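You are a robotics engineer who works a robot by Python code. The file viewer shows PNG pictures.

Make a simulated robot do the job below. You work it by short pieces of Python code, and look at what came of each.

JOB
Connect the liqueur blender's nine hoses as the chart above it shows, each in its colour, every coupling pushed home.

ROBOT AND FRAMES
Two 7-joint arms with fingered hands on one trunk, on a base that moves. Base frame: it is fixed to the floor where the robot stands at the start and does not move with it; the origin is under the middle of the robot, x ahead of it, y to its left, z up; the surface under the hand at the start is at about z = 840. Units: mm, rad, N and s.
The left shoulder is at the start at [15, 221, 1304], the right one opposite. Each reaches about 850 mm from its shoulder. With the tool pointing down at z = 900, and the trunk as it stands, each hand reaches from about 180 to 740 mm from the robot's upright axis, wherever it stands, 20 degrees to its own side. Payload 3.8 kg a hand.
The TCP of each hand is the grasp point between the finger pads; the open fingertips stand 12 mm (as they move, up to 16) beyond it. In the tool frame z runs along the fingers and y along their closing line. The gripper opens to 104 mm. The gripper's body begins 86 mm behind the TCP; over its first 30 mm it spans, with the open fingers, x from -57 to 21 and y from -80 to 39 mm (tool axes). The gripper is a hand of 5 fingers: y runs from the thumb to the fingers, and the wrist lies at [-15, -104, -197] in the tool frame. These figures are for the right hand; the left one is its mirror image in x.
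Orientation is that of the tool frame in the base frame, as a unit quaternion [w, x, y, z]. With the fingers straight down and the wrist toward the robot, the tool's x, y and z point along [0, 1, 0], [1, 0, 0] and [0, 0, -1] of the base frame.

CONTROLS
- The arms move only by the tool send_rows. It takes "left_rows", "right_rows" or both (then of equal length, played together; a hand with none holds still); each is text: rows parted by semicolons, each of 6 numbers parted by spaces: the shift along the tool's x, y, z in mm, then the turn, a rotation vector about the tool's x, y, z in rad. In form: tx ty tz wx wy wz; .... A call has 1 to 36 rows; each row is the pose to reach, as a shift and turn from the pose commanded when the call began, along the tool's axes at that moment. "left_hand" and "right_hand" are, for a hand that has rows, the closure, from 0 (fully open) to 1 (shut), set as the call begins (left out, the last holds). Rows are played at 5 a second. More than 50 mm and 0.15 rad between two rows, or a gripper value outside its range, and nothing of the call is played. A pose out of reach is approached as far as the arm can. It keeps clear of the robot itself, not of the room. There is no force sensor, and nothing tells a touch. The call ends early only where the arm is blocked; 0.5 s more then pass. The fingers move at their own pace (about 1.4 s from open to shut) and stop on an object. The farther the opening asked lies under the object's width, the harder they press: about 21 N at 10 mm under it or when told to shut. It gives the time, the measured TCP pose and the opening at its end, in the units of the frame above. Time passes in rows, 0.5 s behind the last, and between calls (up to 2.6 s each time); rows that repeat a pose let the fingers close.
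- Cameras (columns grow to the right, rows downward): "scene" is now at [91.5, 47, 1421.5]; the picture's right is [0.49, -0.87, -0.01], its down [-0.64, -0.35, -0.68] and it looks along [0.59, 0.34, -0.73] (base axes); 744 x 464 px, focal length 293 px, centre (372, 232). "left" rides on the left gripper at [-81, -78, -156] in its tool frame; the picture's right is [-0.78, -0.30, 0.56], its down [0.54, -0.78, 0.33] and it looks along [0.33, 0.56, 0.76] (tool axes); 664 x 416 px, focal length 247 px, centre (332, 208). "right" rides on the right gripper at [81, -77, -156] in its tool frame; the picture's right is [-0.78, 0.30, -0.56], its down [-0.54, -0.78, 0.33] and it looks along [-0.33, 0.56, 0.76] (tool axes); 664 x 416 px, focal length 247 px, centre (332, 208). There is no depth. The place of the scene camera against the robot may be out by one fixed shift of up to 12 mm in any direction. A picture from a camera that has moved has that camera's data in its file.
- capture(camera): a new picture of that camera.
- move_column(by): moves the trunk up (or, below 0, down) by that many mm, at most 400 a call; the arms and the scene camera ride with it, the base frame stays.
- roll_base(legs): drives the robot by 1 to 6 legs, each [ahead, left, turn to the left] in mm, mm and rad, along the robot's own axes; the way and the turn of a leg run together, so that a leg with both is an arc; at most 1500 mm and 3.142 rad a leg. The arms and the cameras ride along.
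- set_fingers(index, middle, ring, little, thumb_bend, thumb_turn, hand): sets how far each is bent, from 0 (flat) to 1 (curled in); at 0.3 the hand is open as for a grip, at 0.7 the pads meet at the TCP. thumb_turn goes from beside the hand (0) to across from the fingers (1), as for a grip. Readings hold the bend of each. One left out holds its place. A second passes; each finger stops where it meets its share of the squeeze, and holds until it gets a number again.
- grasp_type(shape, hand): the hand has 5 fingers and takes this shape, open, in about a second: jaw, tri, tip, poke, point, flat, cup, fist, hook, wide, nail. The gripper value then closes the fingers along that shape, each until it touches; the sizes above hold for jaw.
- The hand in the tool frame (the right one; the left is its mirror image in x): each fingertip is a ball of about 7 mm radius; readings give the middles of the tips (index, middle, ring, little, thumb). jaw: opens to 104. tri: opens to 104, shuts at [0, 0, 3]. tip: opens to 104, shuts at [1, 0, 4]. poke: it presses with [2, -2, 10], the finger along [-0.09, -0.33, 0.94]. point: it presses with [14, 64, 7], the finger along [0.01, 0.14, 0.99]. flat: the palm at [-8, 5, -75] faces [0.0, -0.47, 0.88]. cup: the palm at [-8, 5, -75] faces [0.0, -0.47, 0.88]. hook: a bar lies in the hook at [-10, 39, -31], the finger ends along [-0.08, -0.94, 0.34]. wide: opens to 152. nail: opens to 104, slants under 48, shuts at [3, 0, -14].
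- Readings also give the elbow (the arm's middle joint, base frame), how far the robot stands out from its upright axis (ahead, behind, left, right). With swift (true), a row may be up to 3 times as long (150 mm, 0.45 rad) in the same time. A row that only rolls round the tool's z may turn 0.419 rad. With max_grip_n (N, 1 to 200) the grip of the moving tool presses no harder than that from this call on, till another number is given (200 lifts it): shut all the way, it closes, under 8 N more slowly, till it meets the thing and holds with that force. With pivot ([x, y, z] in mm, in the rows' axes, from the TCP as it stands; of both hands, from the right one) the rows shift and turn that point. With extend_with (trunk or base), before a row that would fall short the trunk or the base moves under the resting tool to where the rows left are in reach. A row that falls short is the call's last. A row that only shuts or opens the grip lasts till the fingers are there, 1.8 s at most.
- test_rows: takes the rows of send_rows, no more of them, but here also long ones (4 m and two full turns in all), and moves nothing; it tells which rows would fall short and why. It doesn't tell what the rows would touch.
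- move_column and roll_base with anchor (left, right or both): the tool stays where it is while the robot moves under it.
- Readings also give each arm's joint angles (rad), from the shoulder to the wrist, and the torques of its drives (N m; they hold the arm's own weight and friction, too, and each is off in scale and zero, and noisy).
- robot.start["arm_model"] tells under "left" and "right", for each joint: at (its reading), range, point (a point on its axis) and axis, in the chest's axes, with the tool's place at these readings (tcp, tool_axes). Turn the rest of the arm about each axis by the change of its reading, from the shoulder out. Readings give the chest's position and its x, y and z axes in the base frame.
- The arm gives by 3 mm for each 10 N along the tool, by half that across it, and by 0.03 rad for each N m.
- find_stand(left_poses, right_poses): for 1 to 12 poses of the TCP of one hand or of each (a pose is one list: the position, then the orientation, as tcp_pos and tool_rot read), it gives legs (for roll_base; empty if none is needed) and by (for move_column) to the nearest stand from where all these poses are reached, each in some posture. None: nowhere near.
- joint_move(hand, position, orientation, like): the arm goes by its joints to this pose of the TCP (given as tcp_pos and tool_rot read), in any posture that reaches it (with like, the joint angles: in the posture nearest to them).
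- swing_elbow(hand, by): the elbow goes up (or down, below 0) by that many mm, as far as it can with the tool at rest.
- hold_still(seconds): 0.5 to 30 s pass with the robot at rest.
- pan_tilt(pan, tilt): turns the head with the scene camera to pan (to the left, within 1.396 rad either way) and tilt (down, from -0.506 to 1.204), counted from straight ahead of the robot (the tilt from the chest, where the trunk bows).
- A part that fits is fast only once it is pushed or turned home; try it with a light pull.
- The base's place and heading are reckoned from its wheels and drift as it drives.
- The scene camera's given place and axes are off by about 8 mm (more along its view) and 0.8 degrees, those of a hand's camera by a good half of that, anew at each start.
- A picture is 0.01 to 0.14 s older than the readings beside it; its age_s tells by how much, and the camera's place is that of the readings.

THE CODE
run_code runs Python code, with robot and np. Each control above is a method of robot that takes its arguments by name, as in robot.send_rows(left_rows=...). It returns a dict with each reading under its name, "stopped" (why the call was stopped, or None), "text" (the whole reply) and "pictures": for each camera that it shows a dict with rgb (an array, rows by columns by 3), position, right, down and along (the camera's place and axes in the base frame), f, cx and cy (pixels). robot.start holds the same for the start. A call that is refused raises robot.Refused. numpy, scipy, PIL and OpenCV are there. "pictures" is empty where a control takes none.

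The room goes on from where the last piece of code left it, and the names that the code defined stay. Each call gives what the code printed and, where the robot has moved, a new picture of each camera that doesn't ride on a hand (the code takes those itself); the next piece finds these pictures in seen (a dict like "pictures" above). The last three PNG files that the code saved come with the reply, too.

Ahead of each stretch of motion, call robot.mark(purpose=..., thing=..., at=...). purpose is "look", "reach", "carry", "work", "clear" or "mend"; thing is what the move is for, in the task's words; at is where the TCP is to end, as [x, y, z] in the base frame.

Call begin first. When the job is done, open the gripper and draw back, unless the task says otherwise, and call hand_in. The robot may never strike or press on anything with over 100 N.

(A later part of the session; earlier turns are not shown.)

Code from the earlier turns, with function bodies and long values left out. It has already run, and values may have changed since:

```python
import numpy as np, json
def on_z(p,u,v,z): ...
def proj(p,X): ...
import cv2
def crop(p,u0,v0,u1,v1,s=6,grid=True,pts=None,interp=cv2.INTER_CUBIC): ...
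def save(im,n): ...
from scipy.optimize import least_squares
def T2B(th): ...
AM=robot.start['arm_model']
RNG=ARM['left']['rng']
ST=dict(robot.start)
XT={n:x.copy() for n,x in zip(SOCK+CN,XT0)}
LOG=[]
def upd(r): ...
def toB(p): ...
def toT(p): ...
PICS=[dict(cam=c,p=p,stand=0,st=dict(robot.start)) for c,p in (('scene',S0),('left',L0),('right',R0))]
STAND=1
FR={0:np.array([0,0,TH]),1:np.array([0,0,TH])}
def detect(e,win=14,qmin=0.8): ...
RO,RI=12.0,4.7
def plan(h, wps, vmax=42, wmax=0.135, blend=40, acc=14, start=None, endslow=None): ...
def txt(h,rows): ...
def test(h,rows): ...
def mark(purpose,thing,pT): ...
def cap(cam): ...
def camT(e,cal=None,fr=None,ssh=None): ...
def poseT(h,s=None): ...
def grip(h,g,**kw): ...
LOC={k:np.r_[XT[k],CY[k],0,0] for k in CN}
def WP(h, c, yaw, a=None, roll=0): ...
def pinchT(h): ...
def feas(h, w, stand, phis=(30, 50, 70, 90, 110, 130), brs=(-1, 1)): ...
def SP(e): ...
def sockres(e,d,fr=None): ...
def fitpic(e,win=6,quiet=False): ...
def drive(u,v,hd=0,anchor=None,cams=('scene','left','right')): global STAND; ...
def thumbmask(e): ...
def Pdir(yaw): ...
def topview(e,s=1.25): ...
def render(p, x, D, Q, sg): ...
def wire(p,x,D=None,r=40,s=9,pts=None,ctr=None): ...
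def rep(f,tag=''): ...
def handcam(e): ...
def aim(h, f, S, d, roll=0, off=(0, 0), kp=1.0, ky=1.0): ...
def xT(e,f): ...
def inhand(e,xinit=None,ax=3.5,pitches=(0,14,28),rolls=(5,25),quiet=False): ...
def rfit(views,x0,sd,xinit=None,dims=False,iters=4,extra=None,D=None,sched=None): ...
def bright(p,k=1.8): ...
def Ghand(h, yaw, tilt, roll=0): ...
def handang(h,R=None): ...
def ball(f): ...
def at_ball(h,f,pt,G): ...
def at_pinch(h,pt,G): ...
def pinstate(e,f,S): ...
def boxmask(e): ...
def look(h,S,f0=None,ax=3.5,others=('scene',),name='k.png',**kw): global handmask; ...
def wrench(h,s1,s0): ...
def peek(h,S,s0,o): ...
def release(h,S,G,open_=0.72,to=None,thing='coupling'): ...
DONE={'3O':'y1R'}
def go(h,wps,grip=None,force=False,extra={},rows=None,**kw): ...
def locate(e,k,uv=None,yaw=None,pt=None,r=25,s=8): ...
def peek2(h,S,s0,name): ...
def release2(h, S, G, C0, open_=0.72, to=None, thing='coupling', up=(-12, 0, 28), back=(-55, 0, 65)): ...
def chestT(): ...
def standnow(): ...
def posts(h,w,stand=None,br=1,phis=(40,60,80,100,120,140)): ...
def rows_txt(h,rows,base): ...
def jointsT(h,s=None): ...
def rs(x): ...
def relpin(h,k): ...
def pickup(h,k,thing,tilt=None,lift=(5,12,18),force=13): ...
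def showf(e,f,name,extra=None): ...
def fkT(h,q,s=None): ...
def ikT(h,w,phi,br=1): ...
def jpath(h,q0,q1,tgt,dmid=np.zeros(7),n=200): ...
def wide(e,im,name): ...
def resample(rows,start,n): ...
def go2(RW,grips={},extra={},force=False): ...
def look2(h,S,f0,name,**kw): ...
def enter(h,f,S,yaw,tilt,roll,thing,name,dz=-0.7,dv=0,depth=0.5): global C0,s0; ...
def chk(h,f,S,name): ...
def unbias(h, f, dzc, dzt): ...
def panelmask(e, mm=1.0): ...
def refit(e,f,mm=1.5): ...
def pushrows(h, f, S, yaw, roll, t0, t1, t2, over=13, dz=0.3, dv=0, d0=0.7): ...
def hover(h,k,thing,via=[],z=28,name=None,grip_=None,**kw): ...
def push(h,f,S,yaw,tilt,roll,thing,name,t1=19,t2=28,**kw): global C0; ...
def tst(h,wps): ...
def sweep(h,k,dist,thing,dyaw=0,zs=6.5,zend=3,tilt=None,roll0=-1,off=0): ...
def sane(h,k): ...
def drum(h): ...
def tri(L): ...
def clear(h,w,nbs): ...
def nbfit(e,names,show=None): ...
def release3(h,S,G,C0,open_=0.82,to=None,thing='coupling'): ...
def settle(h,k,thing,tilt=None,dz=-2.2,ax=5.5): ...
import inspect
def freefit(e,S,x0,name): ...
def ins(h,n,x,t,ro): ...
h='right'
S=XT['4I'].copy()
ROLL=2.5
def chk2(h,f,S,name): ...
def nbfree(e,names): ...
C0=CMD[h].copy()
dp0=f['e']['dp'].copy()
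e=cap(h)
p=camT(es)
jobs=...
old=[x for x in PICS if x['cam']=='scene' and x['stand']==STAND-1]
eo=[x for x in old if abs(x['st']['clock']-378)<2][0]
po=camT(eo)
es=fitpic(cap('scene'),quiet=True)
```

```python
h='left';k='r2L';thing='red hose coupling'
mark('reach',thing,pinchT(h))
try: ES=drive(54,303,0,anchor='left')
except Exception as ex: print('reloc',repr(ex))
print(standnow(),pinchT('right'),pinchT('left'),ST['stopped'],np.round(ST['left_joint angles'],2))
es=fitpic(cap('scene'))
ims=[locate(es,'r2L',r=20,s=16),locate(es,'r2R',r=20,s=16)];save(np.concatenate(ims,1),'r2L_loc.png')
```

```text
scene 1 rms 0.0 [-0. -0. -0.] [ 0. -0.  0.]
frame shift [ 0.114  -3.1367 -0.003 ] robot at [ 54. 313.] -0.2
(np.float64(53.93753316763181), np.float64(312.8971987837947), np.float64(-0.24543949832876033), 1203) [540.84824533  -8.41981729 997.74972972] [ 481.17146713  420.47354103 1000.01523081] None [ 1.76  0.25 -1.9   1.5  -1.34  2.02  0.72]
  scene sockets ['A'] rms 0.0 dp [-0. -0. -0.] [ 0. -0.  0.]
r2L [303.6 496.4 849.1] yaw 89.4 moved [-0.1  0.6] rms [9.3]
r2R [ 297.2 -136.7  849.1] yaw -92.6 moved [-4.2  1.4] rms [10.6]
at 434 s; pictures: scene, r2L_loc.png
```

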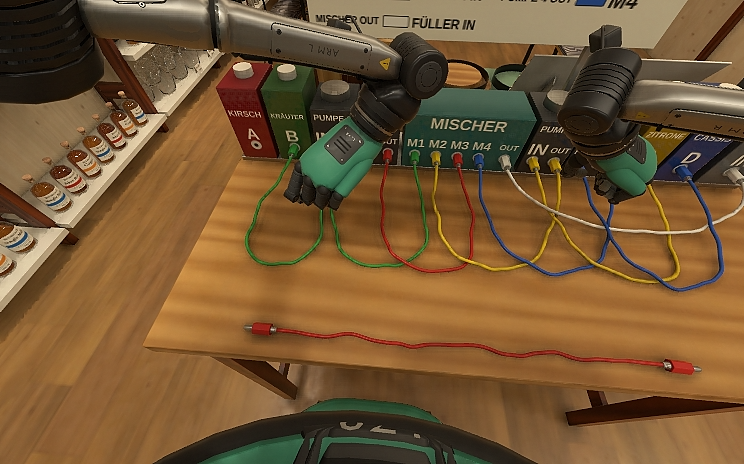

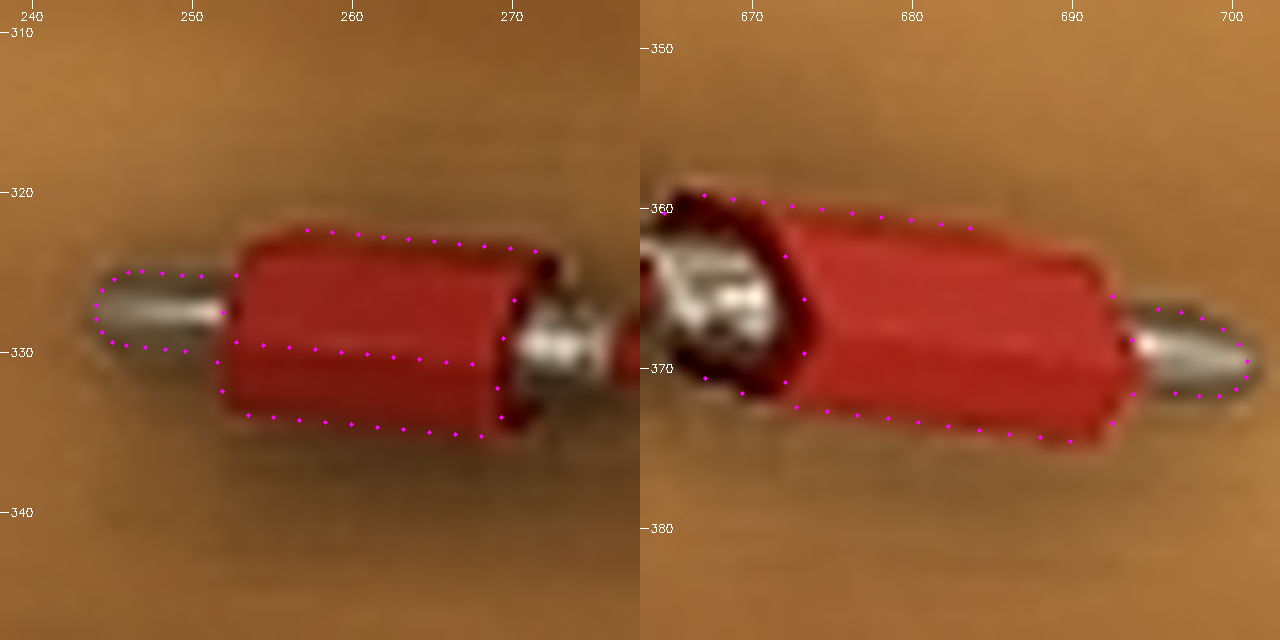

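```python
est=np.array([[303.6,496.4],[297.2,-136.7],XT['A'][:2],XT['A'][:2]]);tru=np.array([[303.9,495.6],[301.3,-138.0],XT['A'][:2],XT['A'][:2]])
Bp=np.array([toB(np.r_[q_,0])[:2] for q_ in est])
s_=least_squares(lambda x:(((Bp-x[:2])@T2B(x[2])[:2,:2])-tru).ravel(),FR[STAND],x_scale=[1,1,.001]);print(s_.x-FR[STAND],s_.fun.round(1))
FR[STAND]=s_.x.copy();TH=FR[STAND][2];TO=np.r_[FR[STAND][:2],0]
es=fitpic(cap('scene'));locate(es,'r2L',r=20,s=16);locate(es,'r2R',r=20,s=16);print(standnow())
e=hover(h,k,thing,name='r2L_hover.png',grip_=0.72,extra=dict(max_grip_n=5))
```

```text
[-3.60459387  2.00415141 -0.00465949] [ 0.4 -0.7 -0.5 -0.2  0.1  0.4  0.1  0.4]
  scene sockets ['A'] rms 0.0 dp [ 0.1 -0.   0. ] [-0.   0.3  0.1]
r2L [304.3 494.7 849.1] yaw 89.7 moved [ 0.7 -1.7] rms [9.3]
r2R [ 300.7 -138.4  849.1] yaw -92.4 moved [ 3.5 -1.8] rms [10.6]
(np.float64(55.448301389056894), np.float64(310.28277554636287), np.float64(0.0215297945454474), 1203)
left 9 rows; err [-0.7 -0.4  0.1] [ 0.01 -0.24  0.24] sum [-18.3  22.    8.9] width 28.0 q [ 1.63  0.62 -2.15  1.97 -1.23  1.54  1.37] elbow [ 339.  676. 1211.]
r2L [304.8 493.3 849.1] yaw 89.2 moved [ 0.5 -1.4] rms [13.]
coupling from pinch: ahead 3.0 left -0.9 up -27.9; yaw diff -0.7
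at 437 s; pictures: scene, r2L_hover.png
```

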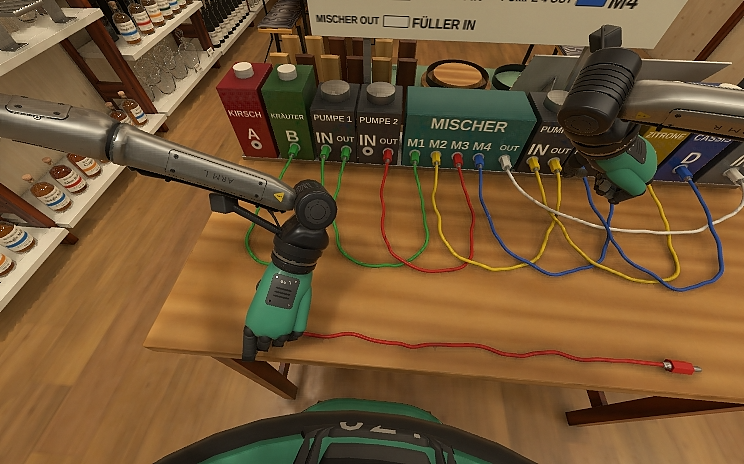

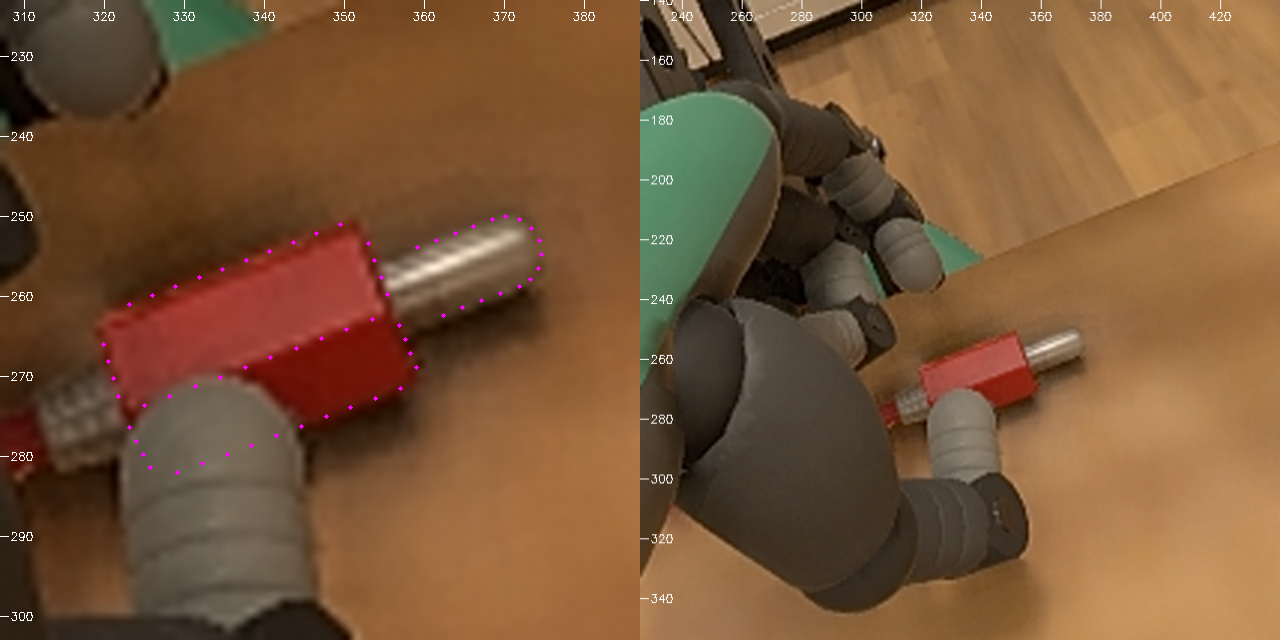

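```python
if settle(h,k,thing,ax=6):
    e,f=pickup(h,k,thing); showf(e,f,'r2L_pick.png')
else: print('not centred')
```

```text
left 5 rows; err [ 0.4 -0.7  2.4] [0.16 0.23 0.15] sum [-17.9  21.3  11.3] width 28.2 q [ 1.57  0.57 -2.16  1.9  -1.26  1.51  1.35] elbow [ 346.  668. 1192.]
coupling from pinch: ahead 6.7 left 0.4 up -0.1; yaw diff -0.2
width 17.0 tips [-3.1, 13.8, -12.8] [-2.6, -18.4, -14.5] [0.73, 0.93, 0.95, 0.96, 0.5, 1.0]
left 3 rows; err [-0.1  1.4 -0.3] [-0.09  0.2   0.03] sum [-18.   22.7  11. ] width 14.9 q [ 1.6   0.59 -2.15  1.93 -1.24  1.53  1.36] elbow [ 346.  672. 1201.]
 lifted: width 14.9 [-2.7, 13.1, -14.3] [-3.3, -16.4, -15.3]
   starts: [(13.4, -3, 66), (13.4, -3, 66), (13.5, -3, 6), (13.5, -3, 6), (13.5, -3, 6), (15.2, -3, 7)]
hand tip [37.1 -0.9 -2.9] [ 7.2  0.3 -1.2] ypr [-2.3 -3.2 65.6] sd [0.1 0.2 0.4] [0.4 0.8 0.4] rms [13.5]
at 440 s; pictures: scene, r2L_pick.png
```

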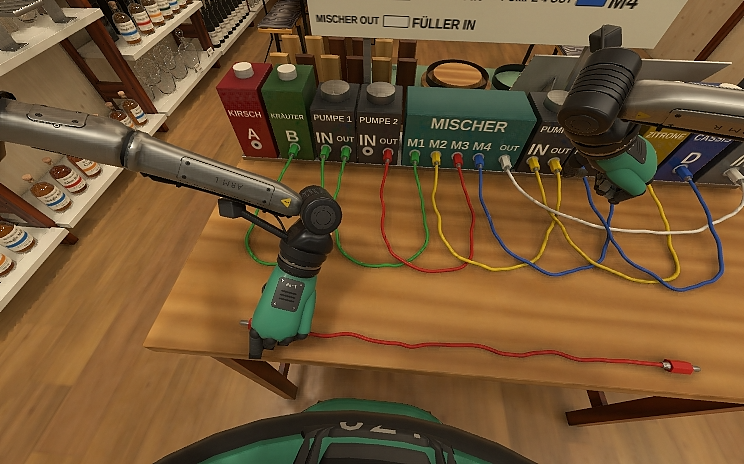

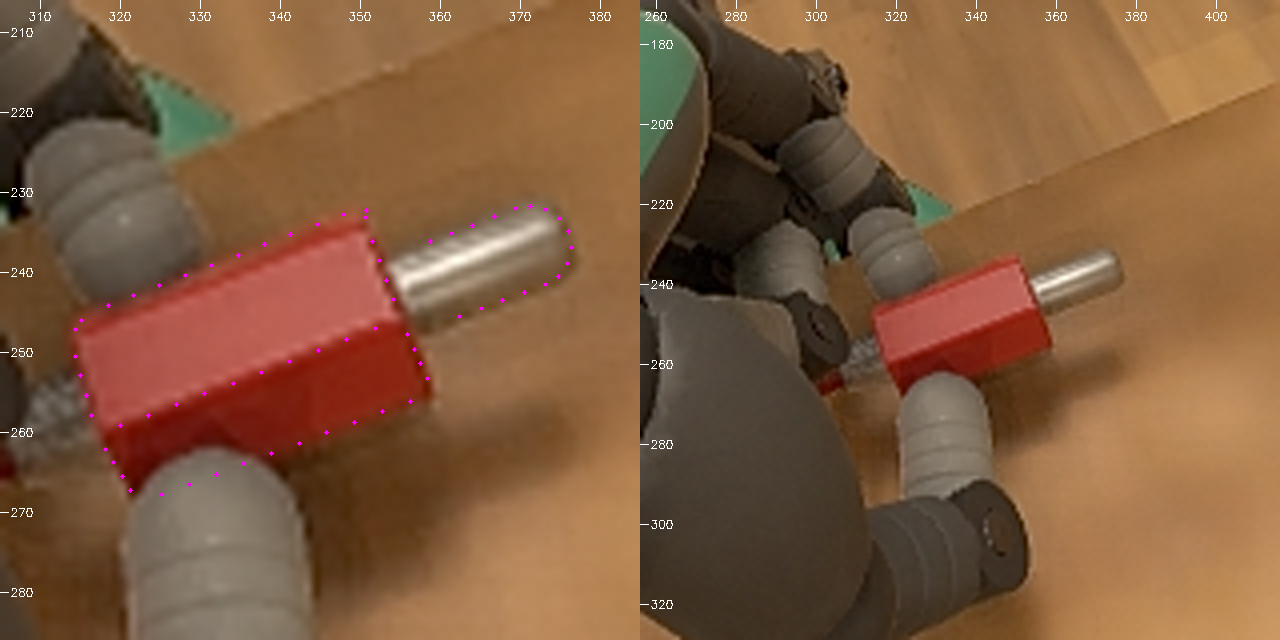

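```python
grip(h,1.0,max_grip_n=15);e=cap(h);f=inhand(e,f['x'],pitches=(-7,3),rolls=(5,25))
S=XT['A'].copy();f['x'][4]=0;thing='red hose coupling to A';ROLL=7;G=Ghand(h,0,23,ROLL)
for tl in (21,23,28):
    P,R=at_ball(h,f,S+[13,0,0],Ghand(h,0,tl,ROLL));print(tl,'cam',(P+R@[-81,-78,-156]).round())
mark('carry',thing,S+[-45,0,0])
go(h,[WP(h,np.array([330,550,898.]),84,22,0),WP(h,np.array([425,700,920.]),62,22,0),WP(h,np.array([545,685,930.]),24,22,3),at_ball(h,f,S+[-45,7,13],Ghand(h,3,23,ROLL)),at_ball(h,f,S+[-17,0,1],G)],vmax=34,acc=10,blend=45,endslow=(10,6))
f=look2(h,S,f,'r2L_look.png')
```

```text
width 12.5 tips [-3.2, 12.2, -14.2] [-3.0, -16.0, -14.8] [0.74, 0.99, 1.0, 1.0, 0.5, 1.0]
   starts: [(12.8, -3, 71), (12.9, -3, 11), (12.9, -3, 11), (12.9, -3, 11), (13.3, -3, 11)]
hand tip [37.4 -0.1 -3.4] [ 7.5  0.5 -2. ] ypr [-1.1 -2.7 71. ] sd [0.1 0.2 0.3] [0.4 0.8 0.4] rms [13.] 
21 cam [ 706.  563. 1056.]
23 cam [ 700.  563. 1055.]
28 cam [ 686.  563. 1053.]
left 21 rows; err [ 2.9 -0.6 -1.8] [-0.02  0.01 -0.08] sum [-15.1  22.1   9.2] width 10.6 q [ 1.68  0.69 -2.14  1.41 -2.12  1.23 -0.43] elbow [ 329.  693. 1221.]
  no sockets
hand tip [38.2  2.  -2. ] [ 8.2  1.4 -2.1] ypr [ 1.2  0.1 10.7] sd [0.1 0.3 0.5] [0.4 0.7 0.4] rms [15.5] 
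  tip-socket [-10.    1.   -0.9] pin yaw,pitch [2.2 7.9] pinch-socket [-48.1  -1.2  -3.5] hand [-0.1 23.   7. ]
at 445 s; pictures: scene, r2L_look.png
```

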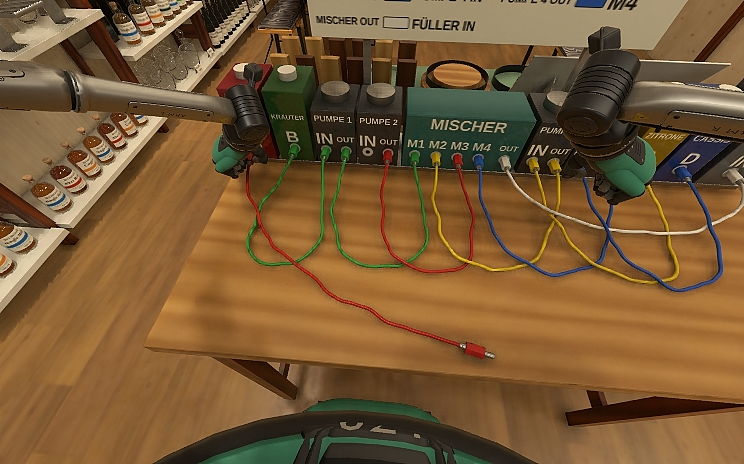

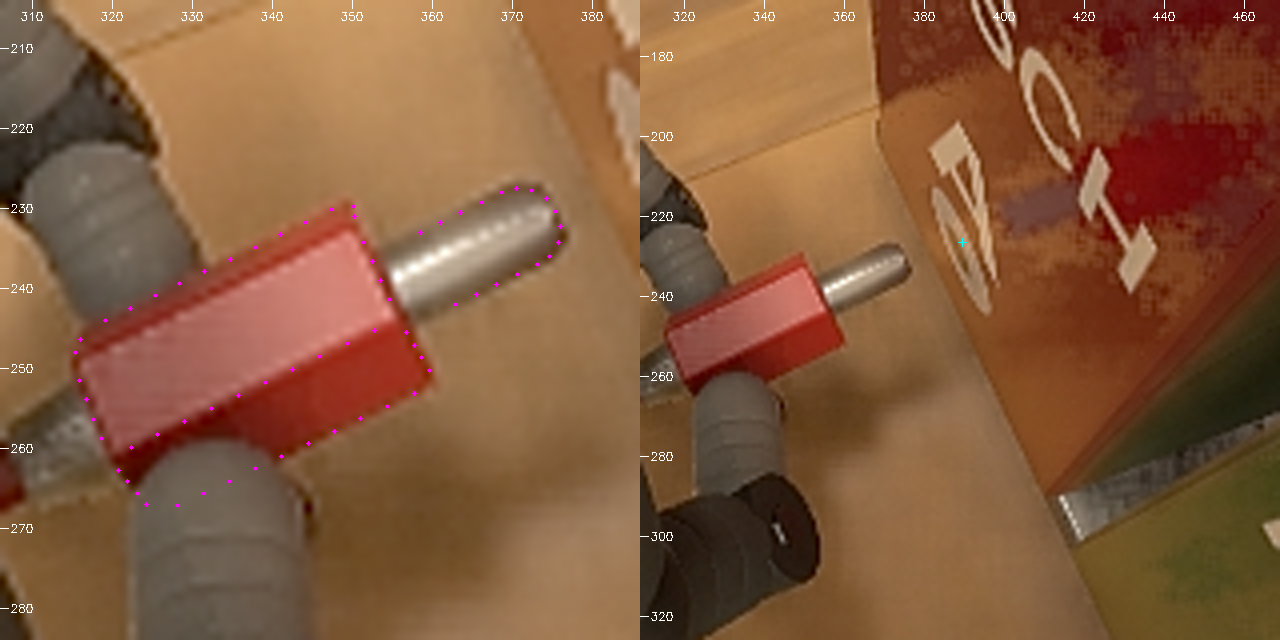

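```python
e=f['e']
detect(e,6,.4);print(e['sock'])
p=camT(e);t=np.linspace(0,2*np.pi,24,endpoint=False);ring=S+np.c_[0*t,RO*np.cos(t),RO*np.sin(t)];q=proj(p,S)
save(crop(e['p'],q[0]-25,q[1]-28,q[0]+25,q[1]+28,14,pts=proj(p,ring)),'A_ring.png');print(RO,RI,q)
```

```text
{0: array([388.87372396, 228.77860645])}
12.0 4.7 [389.42329715 226.4414842 ]
at 445 s; pictures: A_ring.png
```

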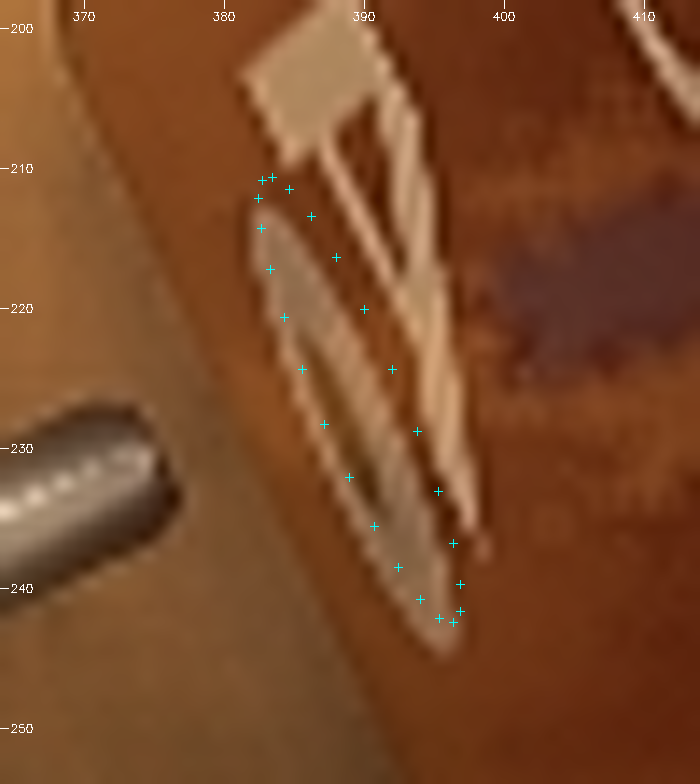

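```python
s=least_squares(lambda d:np.r_[sockres(e,d),d/SP(e)],np.zeros(6),loss='soft_l1',f_scale=2.5,x_scale=SP(e));e['dp']=s.x;print(s.x[:3].round(1),(s.x[3:]*1e3).round(1),proj(camT(e),S))
pinstate(e,f,S);assert PICS[-1] is e or [x for x in PICS if x['cam']==h][-1] is e
s0=dict(ST);mark('work',thing,S+[-33,0,0]);G=Ghand(h,-1.6,22,ROLL)
go(h,[at_ball(h,f,S+[-7.5,0,0.4],G),at_ball(h,f,S+[1.2,0,0.4],G)],vmax=5,acc=3,blend=4)
e,d=chk2(h,f,S,'r2L_enter.png')
```

```text
[ 0.3 -1.5  0. ] [ 0.7  0.2 -0.2] [388.8787054  228.76340969]
  tip-socket [-9.1  2.2 -0.3] pin yaw,pitch [2.2 7.9] pinch-socket [-47.2   0.   -2.9] hand [-0.1 23.   7. ]
left 4 rows; err [-2.5 -0.5  1.1] [ 0.09 -0.21 -0.06] sum [-17.6  21.6  10.3] width 10.9 q [ 1.67  0.66 -2.13  1.35 -2.09  1.2  -0.5 ] elbow [ 335.  688. 1219.]
  tip-socket [ 3.  -0.   1.8] pin yaw,pitch [0.4 7.1] pinch-socket [-35.3  -1.2  -0.3] hand [-1.7 22.2  6.9]
[ 0.7  0.3 -0.3] [-3.5, 13.6, -13.2] [-3.8, -15.5, -15.0]
at 446 s; pictures: scene, r2L_enter.png
```

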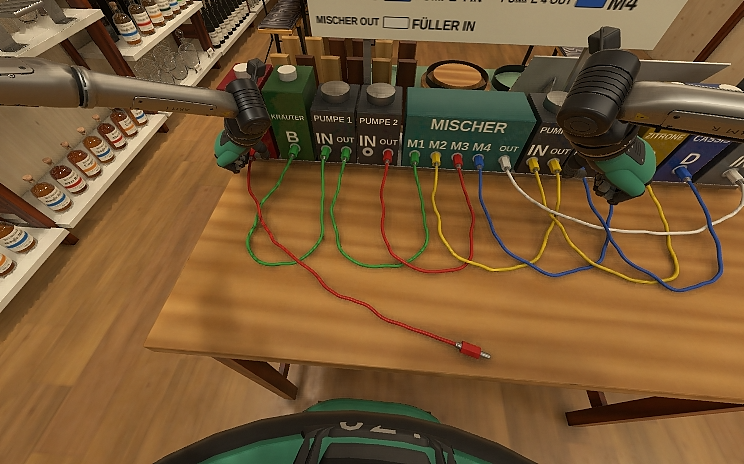

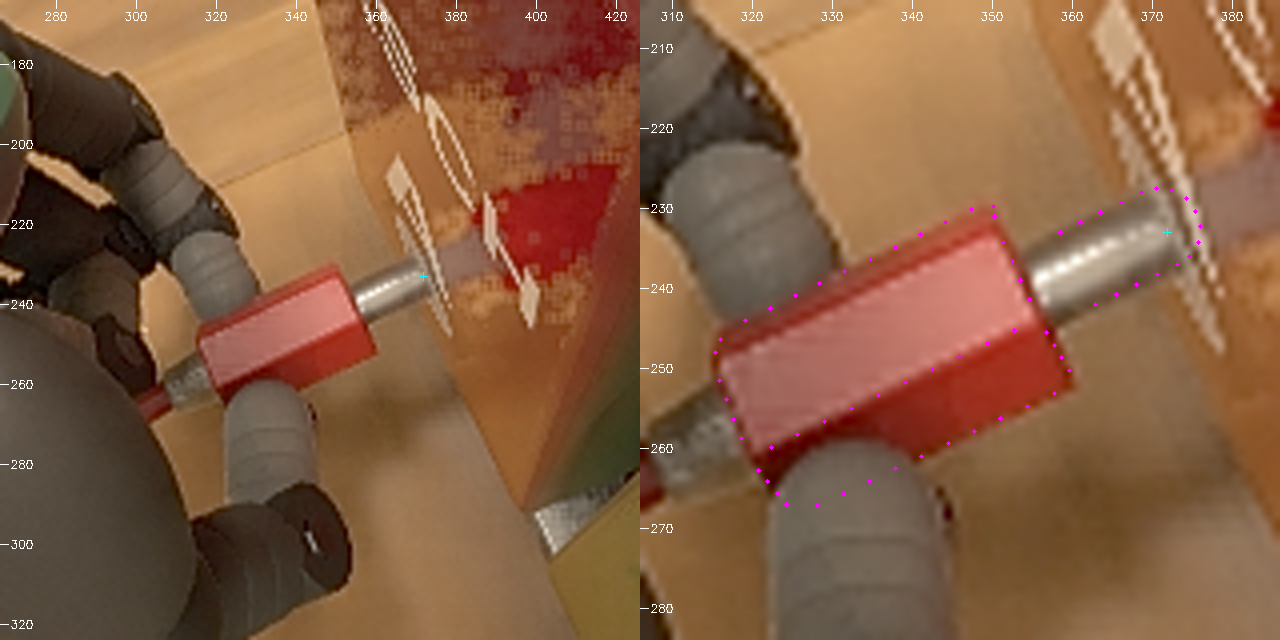

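```python
e=push(h,f,S,-1.2,22,ROLL,thing,'r2L_push.png',t1=21,t2=28,dz=1.5,dv=-0.7,d0=0.3)
es=fitpic(cap('scene'),quiet=True)
im=locate(es,'r2R',uv=(470,349),yaw=-105,r=20,s=16);save(im,'r2R_loc.png')
c=LOC['r2R'][:3];yw=np.degrees(LOC['r2R'][3])
for dy in(0,8,16): print(dy,feas('left',WP('left',c-7*Pdir(yw+dy),yw+dy,22,-1),standnow(),brs=(1,)),feas('left',WP('left',c-7*Pdir(yw+dy)+[0,0,60],yw+dy,22,-1),standnow(),brs=(1,)))
posts('left',WP('left',c-7*Pdir(yw),yw,22,-1),phis=(80,100,110,120,130,140))
```

```text
left 9 rows; err [-9.8  0.2 -2.8] [-0.22  0.49  0.33] sum [-27.4  21.8   7.5] width 10.7 q [ 1.64  0.63 -2.12  1.3  -2.15  1.16 -0.42] elbow [ 339.  682. 1215.]
pinch-socket [-19.4  -2.3  -0.3] force [22.1  1.4 -0.5] w 10.7 [-4.6, 11.9, -12.3] [-1.5, -13.3, -15.6]
r2R [299.8 177.2 849.1] yaw -109.0 moved [ -0.8 315.6] rms [12.]
0 {1: 'm0.04 phi130 q2=-0.13 d330'} {1: 'm0.18 phi130 q2=-0.03 d299'}
8 {1: 'm0.14 phi130 q2=-0.19 d331'} {1: 'm0.18 phi110 q2=0.08 d301'}
16 {1: 'm0.14 phi130 q2=-0.27 d336'} {1: 'm0.20 phi110 q2=0.00 d306'}
   80 (array([ 1.22,  0.34, -1.95,  2.22, -2.97,  1.24, -1.16]), 'm-0.11', 'd330', array([ 345.,  602., 1069.]))
   100 (array([ 1.52,  0.19, -2.15,  2.22, -2.89,  1.18, -0.85]), 'm-0.03', 'd330', array([ 379.,  561., 1143.]))
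   110 (array([ 1.65,  0.09, -2.23,  2.22, -2.86,  1.14, -0.7 ]), 'm0.00', 'd330', array([ 385.,  535., 1180.]))
   120 (array([ 1.77, -0.01, -2.3 ,  2.22, -2.84,  1.1 , -0.54]), 'm0.02', 'd330', array([ 384.,  505., 1215.]))
   130 (array([ 1.89, -0.13, -2.35,  2.22, -2.82,  1.05, -0.38]), 'm0.04', 'd330', array([ 376.,  474., 1247.]))
   140 (array([ 2.01, -0.24, -2.39,  2.22, -2.81,  1.  , -0.22]), 'm0.05', 'd330', array([ 361.,  442., 1276.]))
at 448 s; pictures: scene, r2L_push.png, r2R_loc.png
```

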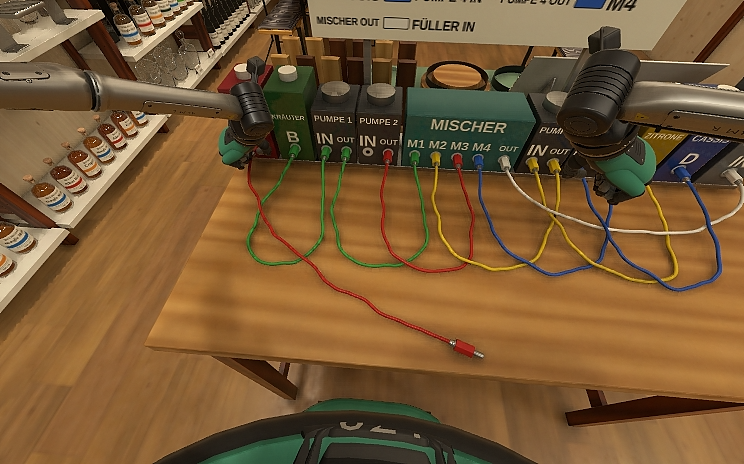

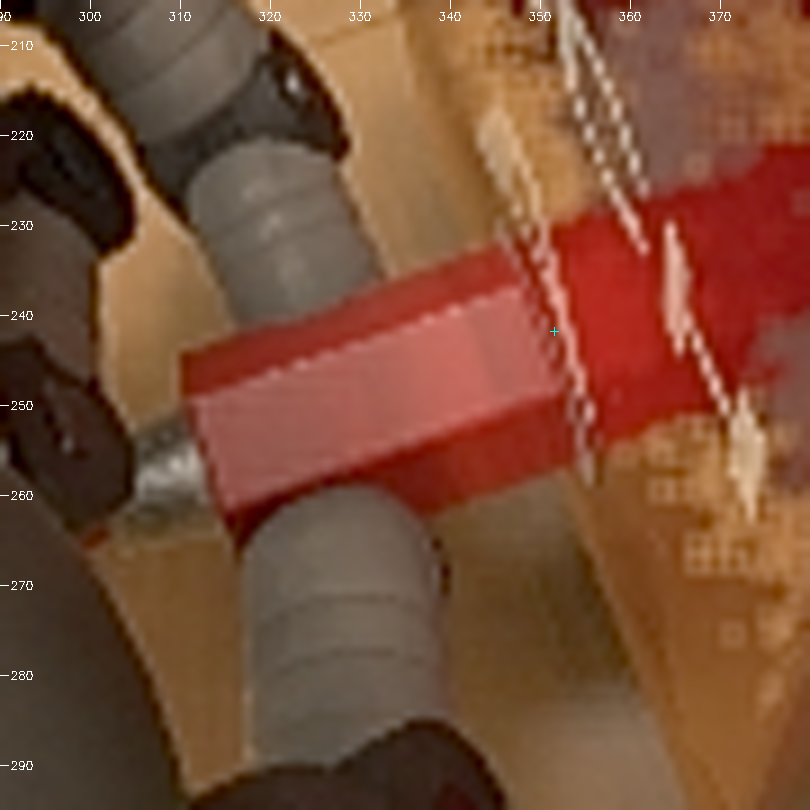

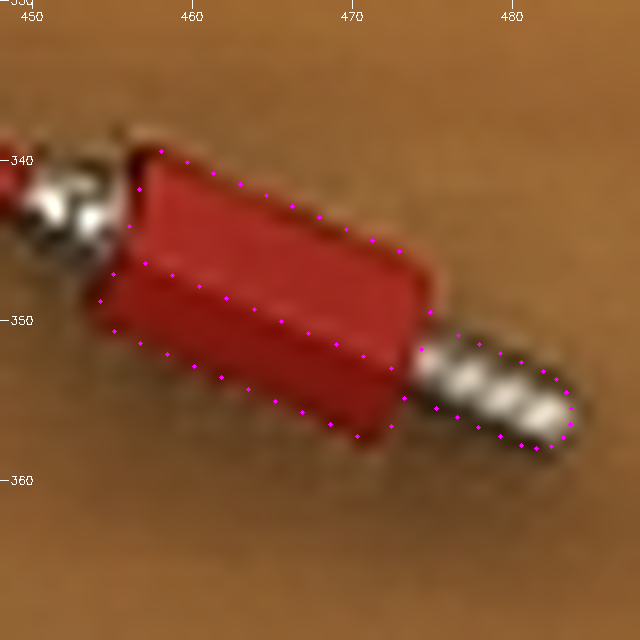

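```python
DONE['A']='r2L';k='r2R'
for dy in(0,4,8):
    pk=c-7*Pdir(yw+dy)
    wps=[at_pinch(h,pinchT(h)+[-55,0,65],Ghand(h,-1,28,ROLL)),WP(h,np.array([520,470,972.]),-25,24,0),WP(h,np.array([375,260,950.]),-78,22,0),WP(h,pk+[0,0,63],yw+dy,22,-1),WP(h,pk+[0,0,28],yw+dy,22,-1),WP(h,pk+[0,0,-3],yw+dy,22,-1),WP(h,pk+[0,0,18],yw+dy,22,-1)]
    rows=plan(h,wps,blend=10);r=robot.test_rows(left_rows=txt(h,rows));print(dy,len(rows),r['text'][:400])
    P,R=wps[-2];print('  cam',(P+R@[-81,-78,-156]).round(),'wrist',(P+R@[15,-104,-197]).round())
```

```text
0 22 every row is in reach
left fingertips at the last pose, as now bent (base frame): [[259.0, 256.0, 866.0], [247.0, 288.0, 904.0], [246.0, 305.0, 903.0], [246.0, 318.0, 903.0], [235.0, 263.0, 867.0]]
  cam [ 221.  192. 1005.] wrist [ 230.  299. 1007.]
4 22 every row is in reach
left fingertips at the last pose, as now bent (base frame): [[259.0, 257.0, 866.0], [245.0, 288.0, 904.0], [243.0, 305.0, 903.0], [242.0, 318.0, 903.0], [234.0, 262.0, 867.0]]
  cam [ 220.  186. 1005.] wrist [ 222.  294. 1007.]
8 21 every row is in reach
left fingertips at the last pose, as now bent (base frame): [[259.0, 258.0, 866.0], [242.0, 287.0, 904.0], [239.0, 304.0, 903.0], [237.0, 317.0, 903.0], [233.0, 262.0, 867.0]]
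  cam [ 220.  181. 1005.] wrist [ 214.  288. 1007.]
at 448 s; pictures: scene
```

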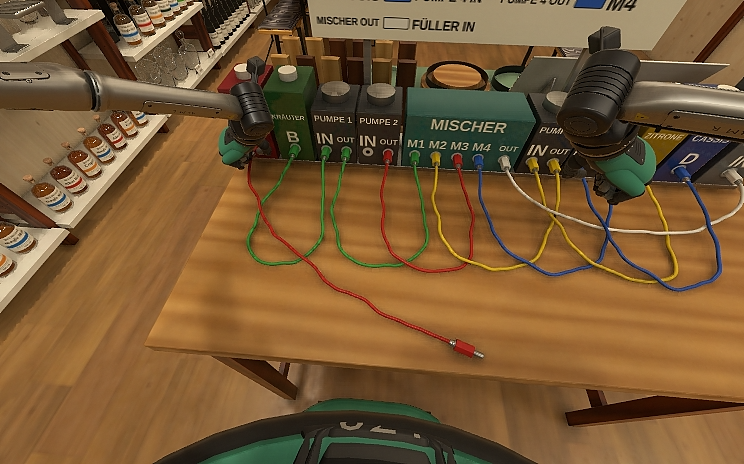

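```python
thing='red hose coupling'
release2(h,S,Ghand(h,-1.2,28,ROLL),C0,open_=0.72,to=[WP(h,np.array([530,480,972.]),-25,24,0)],thing=thing)
e=hover(h,k,thing,via=[WP(h,np.array([375,260,950.]),-78,22,0)],name='r2R_hover.png',grip_=0.72,extra=dict(max_grip_n=5))
```

```text
left 15 rows; err [ 6.9 -0.   0.7] [-0.26 -0.39 -0.12] sum [-20.5  21.8   8.2] width 29.5 q [ 1.87  0.77 -2.13  2.16 -2.33  1.53 -0.33] elbow [ 312.  713. 1262.]
left 15 rows; err [-2.   2.1 -0.9] [ 0.39  0.05 -0.22] sum [-22.5  23.9   7.3] width 29.5 q [ 1.58  0.14 -2.2   2.22 -2.86  1.15 -0.77] elbow [ 379.  549. 1196.]
r2R [299.9 177.3 849.1] yaw -109.2 moved [0. 0.] rms [10.8]
coupling from pinch: ahead 4.9 left 3.3 up -26.8; yaw diff 0.0
at 455 s; pictures: scene, r2R_hover.png
```

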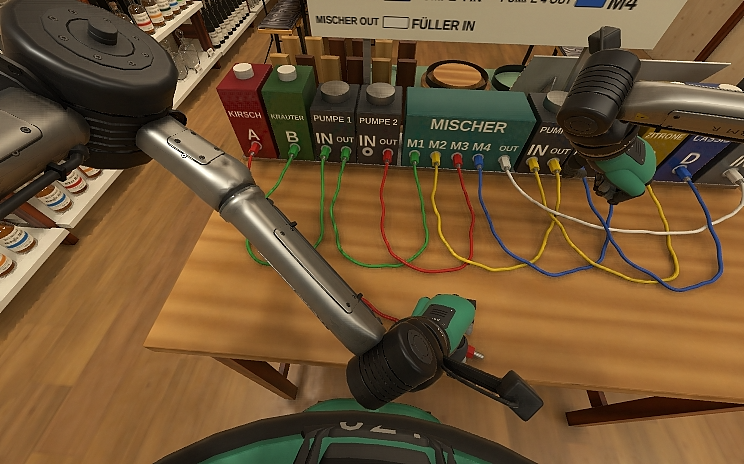

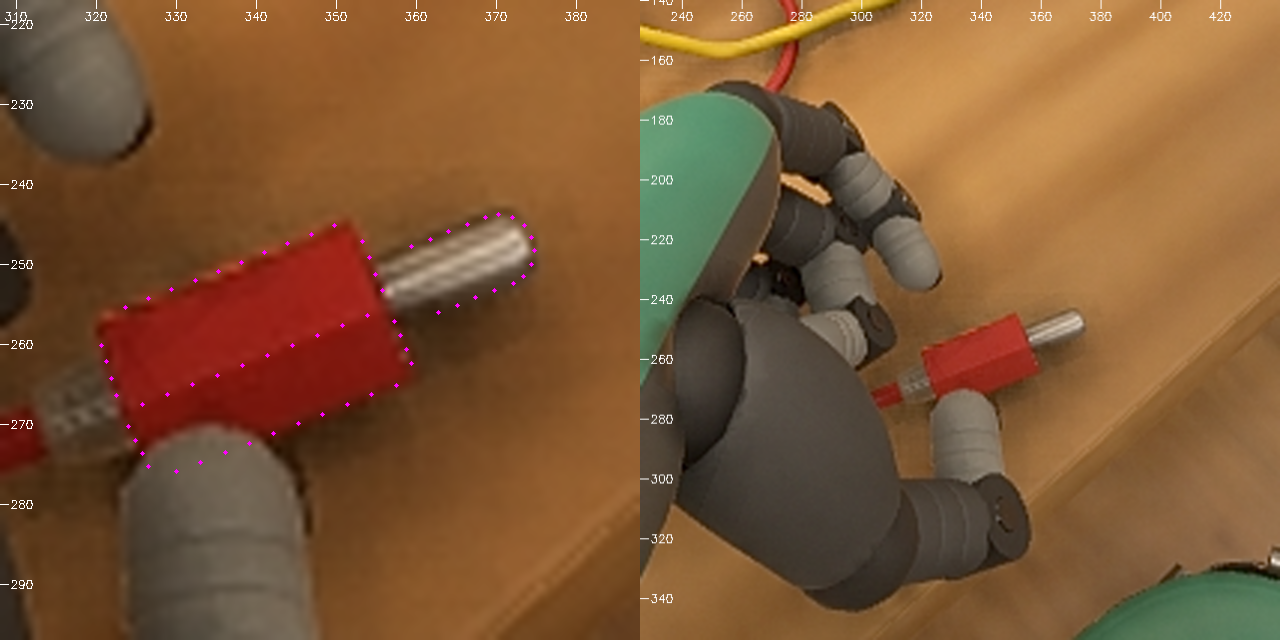

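```python
if settle(h,k,thing,ax=7):
    e,f=pickup(h,k,thing); showf(e,f,'r2R_pick.png')
else: print('not centred')
S=XT['2I'].copy();NB=[XT['2O'],XT['1O']];print(np.array(NB)-S)
for x,t in((-38,14),(-32,15),(-22,18),(-16,21)):
  for z in(0,2,4):
    print('x',x,'tilt',t,'z',z,[(ro,tuple(float(a) for a in clear(h,at_pinch(h,S+[x,0,z],Ghand(h,0,t,ro)),NB))) for ro in(2,5,8,11,14)])
```

```text
left 5 rows; err [ 1.4 -0.2 10.8] [0.02 0.11 0.19] sum [-21.1  23.7  18.1] width 29.5 q [ 1.76 -0.04 -2.35  2.18 -2.87  1.06 -0.49] elbow [ 381.  494. 1236.]
coupling from pinch: ahead 7.3 left -1.4 up -8.6; yaw diff -0.2
not centred
[[  0.         -46.14515381   0.        ]
 [  0.          48.905422     0.        ]]
x -38 tilt 14 z 0 [(2, (0.0, 4.5)), (5, (1.3, 2.8)), (8, (2.7, 1.1)), (11, (4.2, -1.2)), (14, (5.9, -3.7))]
x -38 tilt 14 z 2 [(2, (1.1, 5.8)), (5, (2.5, 4.1)), (8, (4.0, 2.4)), (11, (5.7, 0.7)), (14, (7.4, -1.8))]
x -38 tilt 14 z 4 [(2, (2.3, 7.2)), (5, (3.8, 5.5)), (8, (5.4, 3.8)), (11, (7.2, 2.1)), (14, (8.9, 0.2))]
x -32 tilt 15 z 0 [(2, (-1.1, 3.3)), (5, (0.3, 1.2)), (8, (1.8, -0.9)), (11, (3.0, -3.3)), (14, (4.4, -5.7))]
x -32 tilt 15 z 2 [(2, (0.0, 4.7)), (5, (1.6, 2.8)), (8, (2.8, 0.8)), (11, (4.1, -1.4)), (14, (5.6, -3.8))]
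x -32 tilt 15 z 4 [(2, (1.4, 5.8)), (5, (2.6, 4.5)), (8, (4.0, 2.5)), (11, (5.4, 0.4)), (14, (7.0, -1.9))]
x -22 tilt 18 z 0 [(2, (-4.4, -0.1)), (5, (-3.1, -2.2)), (8, (-1.5, -4.3)), (11, (0.1, -6.7)), (14, (1.9, -8.2))]
x -22 tilt 18 z 2 [(2, (-3.3, 1.4)), (5, (-1.8, -0.6)), (8, (-0.1, -2.6)), (11, (1.6, -4.8)), (14, (3.4, -7.2))]
x -22 tilt 18 z 4 [(2, (-1.9, 3.0)), (5, (-0.3, 1.1)), (8, (1.4, -0.9)), (11, (3.2, -3.0)), (14, (5.0, -5.3))]
x -16 tilt 21 z 0 [(2, (-4.5, -0.4)), (5, (-3.2, -2.4)), (8, (-1.7, -4.7)), (11, (-0.0, -7.1)), (14, (1.7, -9.5))]
x -16 tilt 21 z 2 [(2, (-3.4, 1.2)), (5, (-1.9, -0.8)), (8, (-0.3, -2.9)), (11, (1.5, -5.2)), (14, (3.2, -7.6))]
x -16 tilt 21 z 4 [(2, (-2.1, 2.8)), (5, (-0.5, 0.9)), (8, (1.2, -1.2)), (11, (3.0, -3.3)), (14, (4.8, -5.7))]
at 456 s; pictures: scene
```

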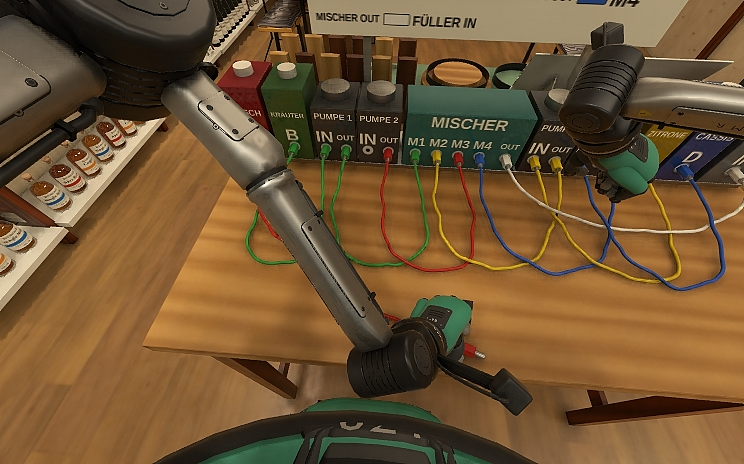

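```python
print(ST['stopped']);print(ST['text'][:1500])
e=fitpic(cap(h),quiet=True);im=locate(e,k,r=40,s=8);relpin(h,k);wide(e,im,'r2R_short.png');print(AM['left'] if 0 else '',RNG)
```

```text
None
clock: 0.0
left_tcp_pos: [367.0, 443.6, 1317.7]
left_tool_rot: [0.0, 0.708, 0.707, -0.002]
left_width: 103.7
left_shape: jaw
left_bend: [0.3, 0.3, 0.3, 0.3, 0.3, 0.97]
left_fingertips: [[-5.4, 57.5, 3.4], [10.5, 59.4, 4.4], [28.5, 59.9, -0.4], [43.1, 57.6, -18.9], [0.4, -59.0, 2.4]]
left_joint angles: [-0.096, 1.436, 0.88, 1.93, 1.52, -1.712, 0.257]
left_joint torques: [7.05, 11.12, 5.11, 0.94, -0.51, 0.63, -0.1]
left_elbow: [29.6, 512.9, 1287.6]
right_tcp_pos: [596.8, -11.0, 1329.0]
right_tool_rot: [0.0, 0.707, 0.707, 0.0]
right_width: 104.0
right_shape: jaw
right_bend: [0.3, 0.3, 0.3, 0.3, 0.3, 0.97]
right_fingertips: [[5.6, 58.1, 2.7], [-11.7, 59.2, 3.6], [-28.4, 58.9, -0.2], [-42.6, 56.7, -19.0], [0.3, -57.7, 1.8]]
right_joint angles: [1.88, 0.208, -1.318, 1.094, -1.958, 1.562, -2.297]
right_joint torques: [14.06, 1.28, 7.59, -0.63, -0.25, -0.42, -0.08]
right_elbow: [291.6, -251.2, 1395.2]
trunk travel left (down, up): [-375.0, 81.0]
robot x, y, heading: [-1.7, -2.0, -0.005]
stands out: [672.0, 320.0, 575.0, 328.0]
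chest position: [-23.7, 0.3, 1305.0]
chest axes: [[0.9998, 0.0, -0.0191], [0.0, 1.0, -0.0001], [0.0191, 0.0001, 0.9998]]
head pan, tilt: [0.511, 0.808]
r2R [299.6 177.5 849.1] yaw -109.4 moved [-0.3  0.3] rms [11.3]
coupling from pinch: ahead 6.7 left -1.5 up -8.3; yaw diff -0.4
 [[-1.15192  2.96706]
 [-0.40143  2.56563]
 [-2.56563  2.56563]
 [ 0.03491  2.51327]
 [-2.86234  2.86234]
 [-2.00713  2.00713]
 [-3.00197  3.00197]]
at 456 s; pictures: r2R_short.png
```

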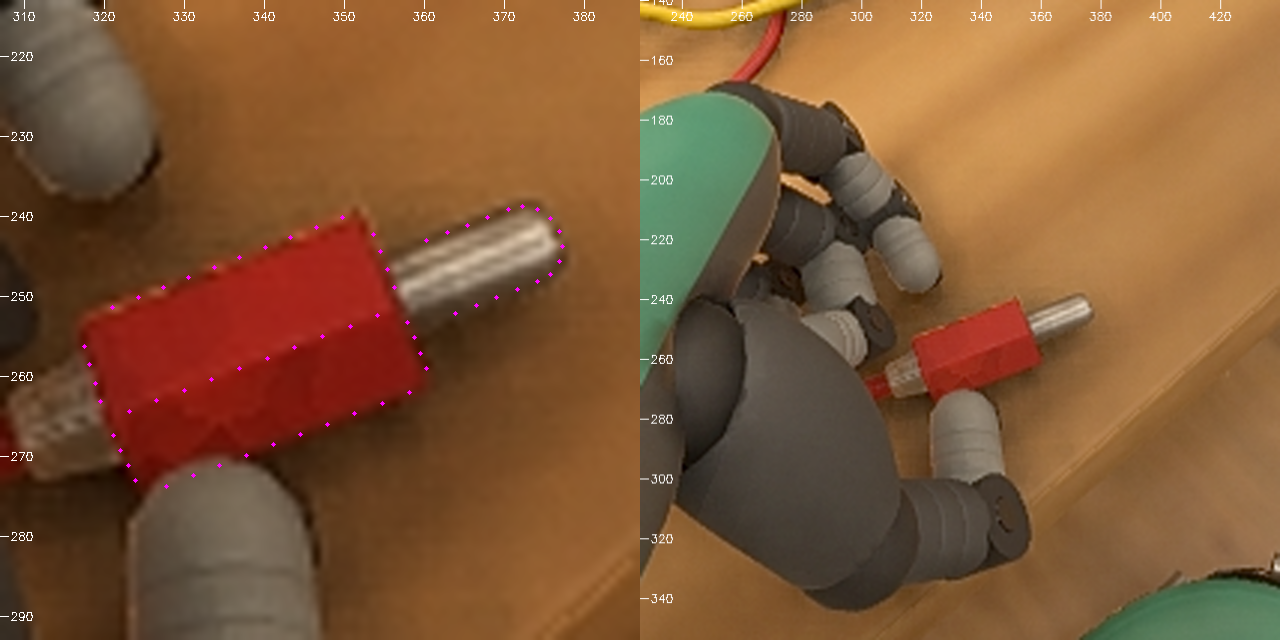

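```python
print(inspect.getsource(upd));print(type(LOG[-1]));L_=LOG[-1]
print(L_['text'][:700] if isinstance(L_,dict) and 'text' in L_ else str(L_)[:700])
c=LOC[k][:3];yw=np.degrees(LOC[k][3])
for dy,ro in((0,-1),(3,-1),(6,-1),(3,2)):
    pk=c-6.5*Pdir(yw+dy);rows=plan(h,[WP(h,pk+[0,0,-2.2],yw+dy,22,ro)],vmax=6,acc=4,wmax=.05);print(dy,ro,len(rows),test(h,rows));posts(h,rows[-1],phis=(110,120,130))
```

```text
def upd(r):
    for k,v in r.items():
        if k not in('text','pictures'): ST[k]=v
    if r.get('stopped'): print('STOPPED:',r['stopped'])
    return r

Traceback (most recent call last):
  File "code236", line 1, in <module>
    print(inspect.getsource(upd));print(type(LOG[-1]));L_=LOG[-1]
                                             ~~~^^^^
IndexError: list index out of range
at 456 s; pictures: none, as the robot has not moved
```

```python
c=LOC[k][:3];yw=np.degrees(LOC[k][3]);print(ST['left_joint torques'],ST['chest position'],ST['left_joint angles'])
for dy,ro in((0,-1),(3,-1),(6,-1),(3,2)):
    pk=c-6.5*Pdir(yw+dy);rows=plan(h,[WP(h,pk+[0,0,-2.2],yw+dy,22,ro)],vmax=6,acc=4,wmax=.05)
    r=robot.test_rows(left_rows=txt(h,rows));print(dy,ro,len(rows),r['text'][:330]);posts(h,rows[-1],phis=(110,120,130))
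print(poseT(h)[0]+poseT(h)[1]@np.array(ST['left_fingertips']).T[:,0])
```

```text
[12.36, 1.21, 4.59, 2.59, -0.89, 0.45, -0.16] [-36.6, 310.5, 1227.7] [1.756, -0.044, -2.347, 2.176, -2.873, 1.063, -0.489]
0 -1 3 every row is in reach
left fingertips at the last pose, as now bent (base frame): [[264.0, 254.0, 846.0], [240.0, 279.0, 872.0], [238.0, 297.0, 874.0], [237.0, 310.0, 876.0], [221.0, 258.0, 846.0]]
   110 (array([ 1.65,  0.09, -2.24,  2.22, -2.87,  1.13, -0.7 ]), 'm-0.01', 'd331', array([ 385.,  535., 1178.]))
   120 (array([ 1.77, -0.01, -2.3 ,  2.22, -2.85,  1.09, -0.54]), 'm0.02', 'd331', array([ 384.,  505., 1213.]))
   130 (array([ 1.89, -0.13, -2.36,  2.22, -2.83,  1.05, -0.38]), 'm0.03', 'd331', array([ 376.,  474., 1246.]))
3 -1 3 every row is in reach
left fingertips at the last pose, as now bent (base frame): [[264.0, 256.0, 846.0], [238.0, 279.0, 872.0], [236.0, 297.0, 874.0], [234.0, 310.0, 876.0], [220.0, 257.0, 846.0]]
   110 (array([ 1.64,  0.06, -2.23,  2.22, -2.85,  1.19, -0.65]), 'm0.01', 'd331', array([ 385.,  527., 1178.]))
   120 (array([ 1.77, -0.04, -2.3 ,  2.22, -2.82,  1.14, -0.5 ]), 'm0.04', 'd331', array([ 384.,  497., 1213.]))
   130 (array([ 1.89, -0.15, -2.35,  2.22, -2.79,  1.09, -0.34]), 'm0.07', 'd331', array([ 375.,  466., 1245.]))
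6 -1 4 every row is in reach
left fingertips at the last pose, as now bent (base frame): [[264.0, 257.0, 846.0], [237.0, 279.0, 872.0], [233.0, 296.0, 874.0], [231.0, 309.0, 876.0], [220.0, 256.0, 846.0]]
   110 (array([ 1.64,  0.04, -2.23,  2.21, -2.83,  1.24, -0.6 ]), 'm0.03', 'd332', array([ 385.,  519., 1178.]))
   120 (array([ 1.77, -0.07, -2.29,  2.21, -2.79,  1.19, -0.45]), 'm0.07', 'd332', array([ 383.,  489., 1213.]))
   130 (array([ 1.89, -0.18, -2.34,  2.21, -2.76,  1.13, -0.3 ]), 'm0.11', 'd332', array([ 373.,  459., 1245.]))
3 2 3 every row is in reach
left fingertips at the last pose, as now bent (base frame): [[264.0, 255.0, 845.0], [239.0, 279.0, 872.0], [237.0, 297.0, 874.0], [235.0, 309.0, 876.0], [220.0, 257.0, 847.0]]
   110 (array([ 1.65,  0.08, -2.21,  2.21, -2.79,  1.13, -0.68]), 'm0.08', 'd333', array([ 385.,  531., 1181.]))
   120 (array([ 1.78, -0.02, -2.28,  2.21, -2.76,  1.08, -0.53]), 'm0.10', 'd333', array([ 384.,  503., 1217.]))
   130 (array([ 1.9 , -0.13, -2.34,  2.21, -2.75,  1.03, -0.37]), 'm0.12', 'd333', array([ 375.,  472., 1249.]))
[326.04713567 176.44787218 857.4465768 ]
at 456 s; pictures: scene
```

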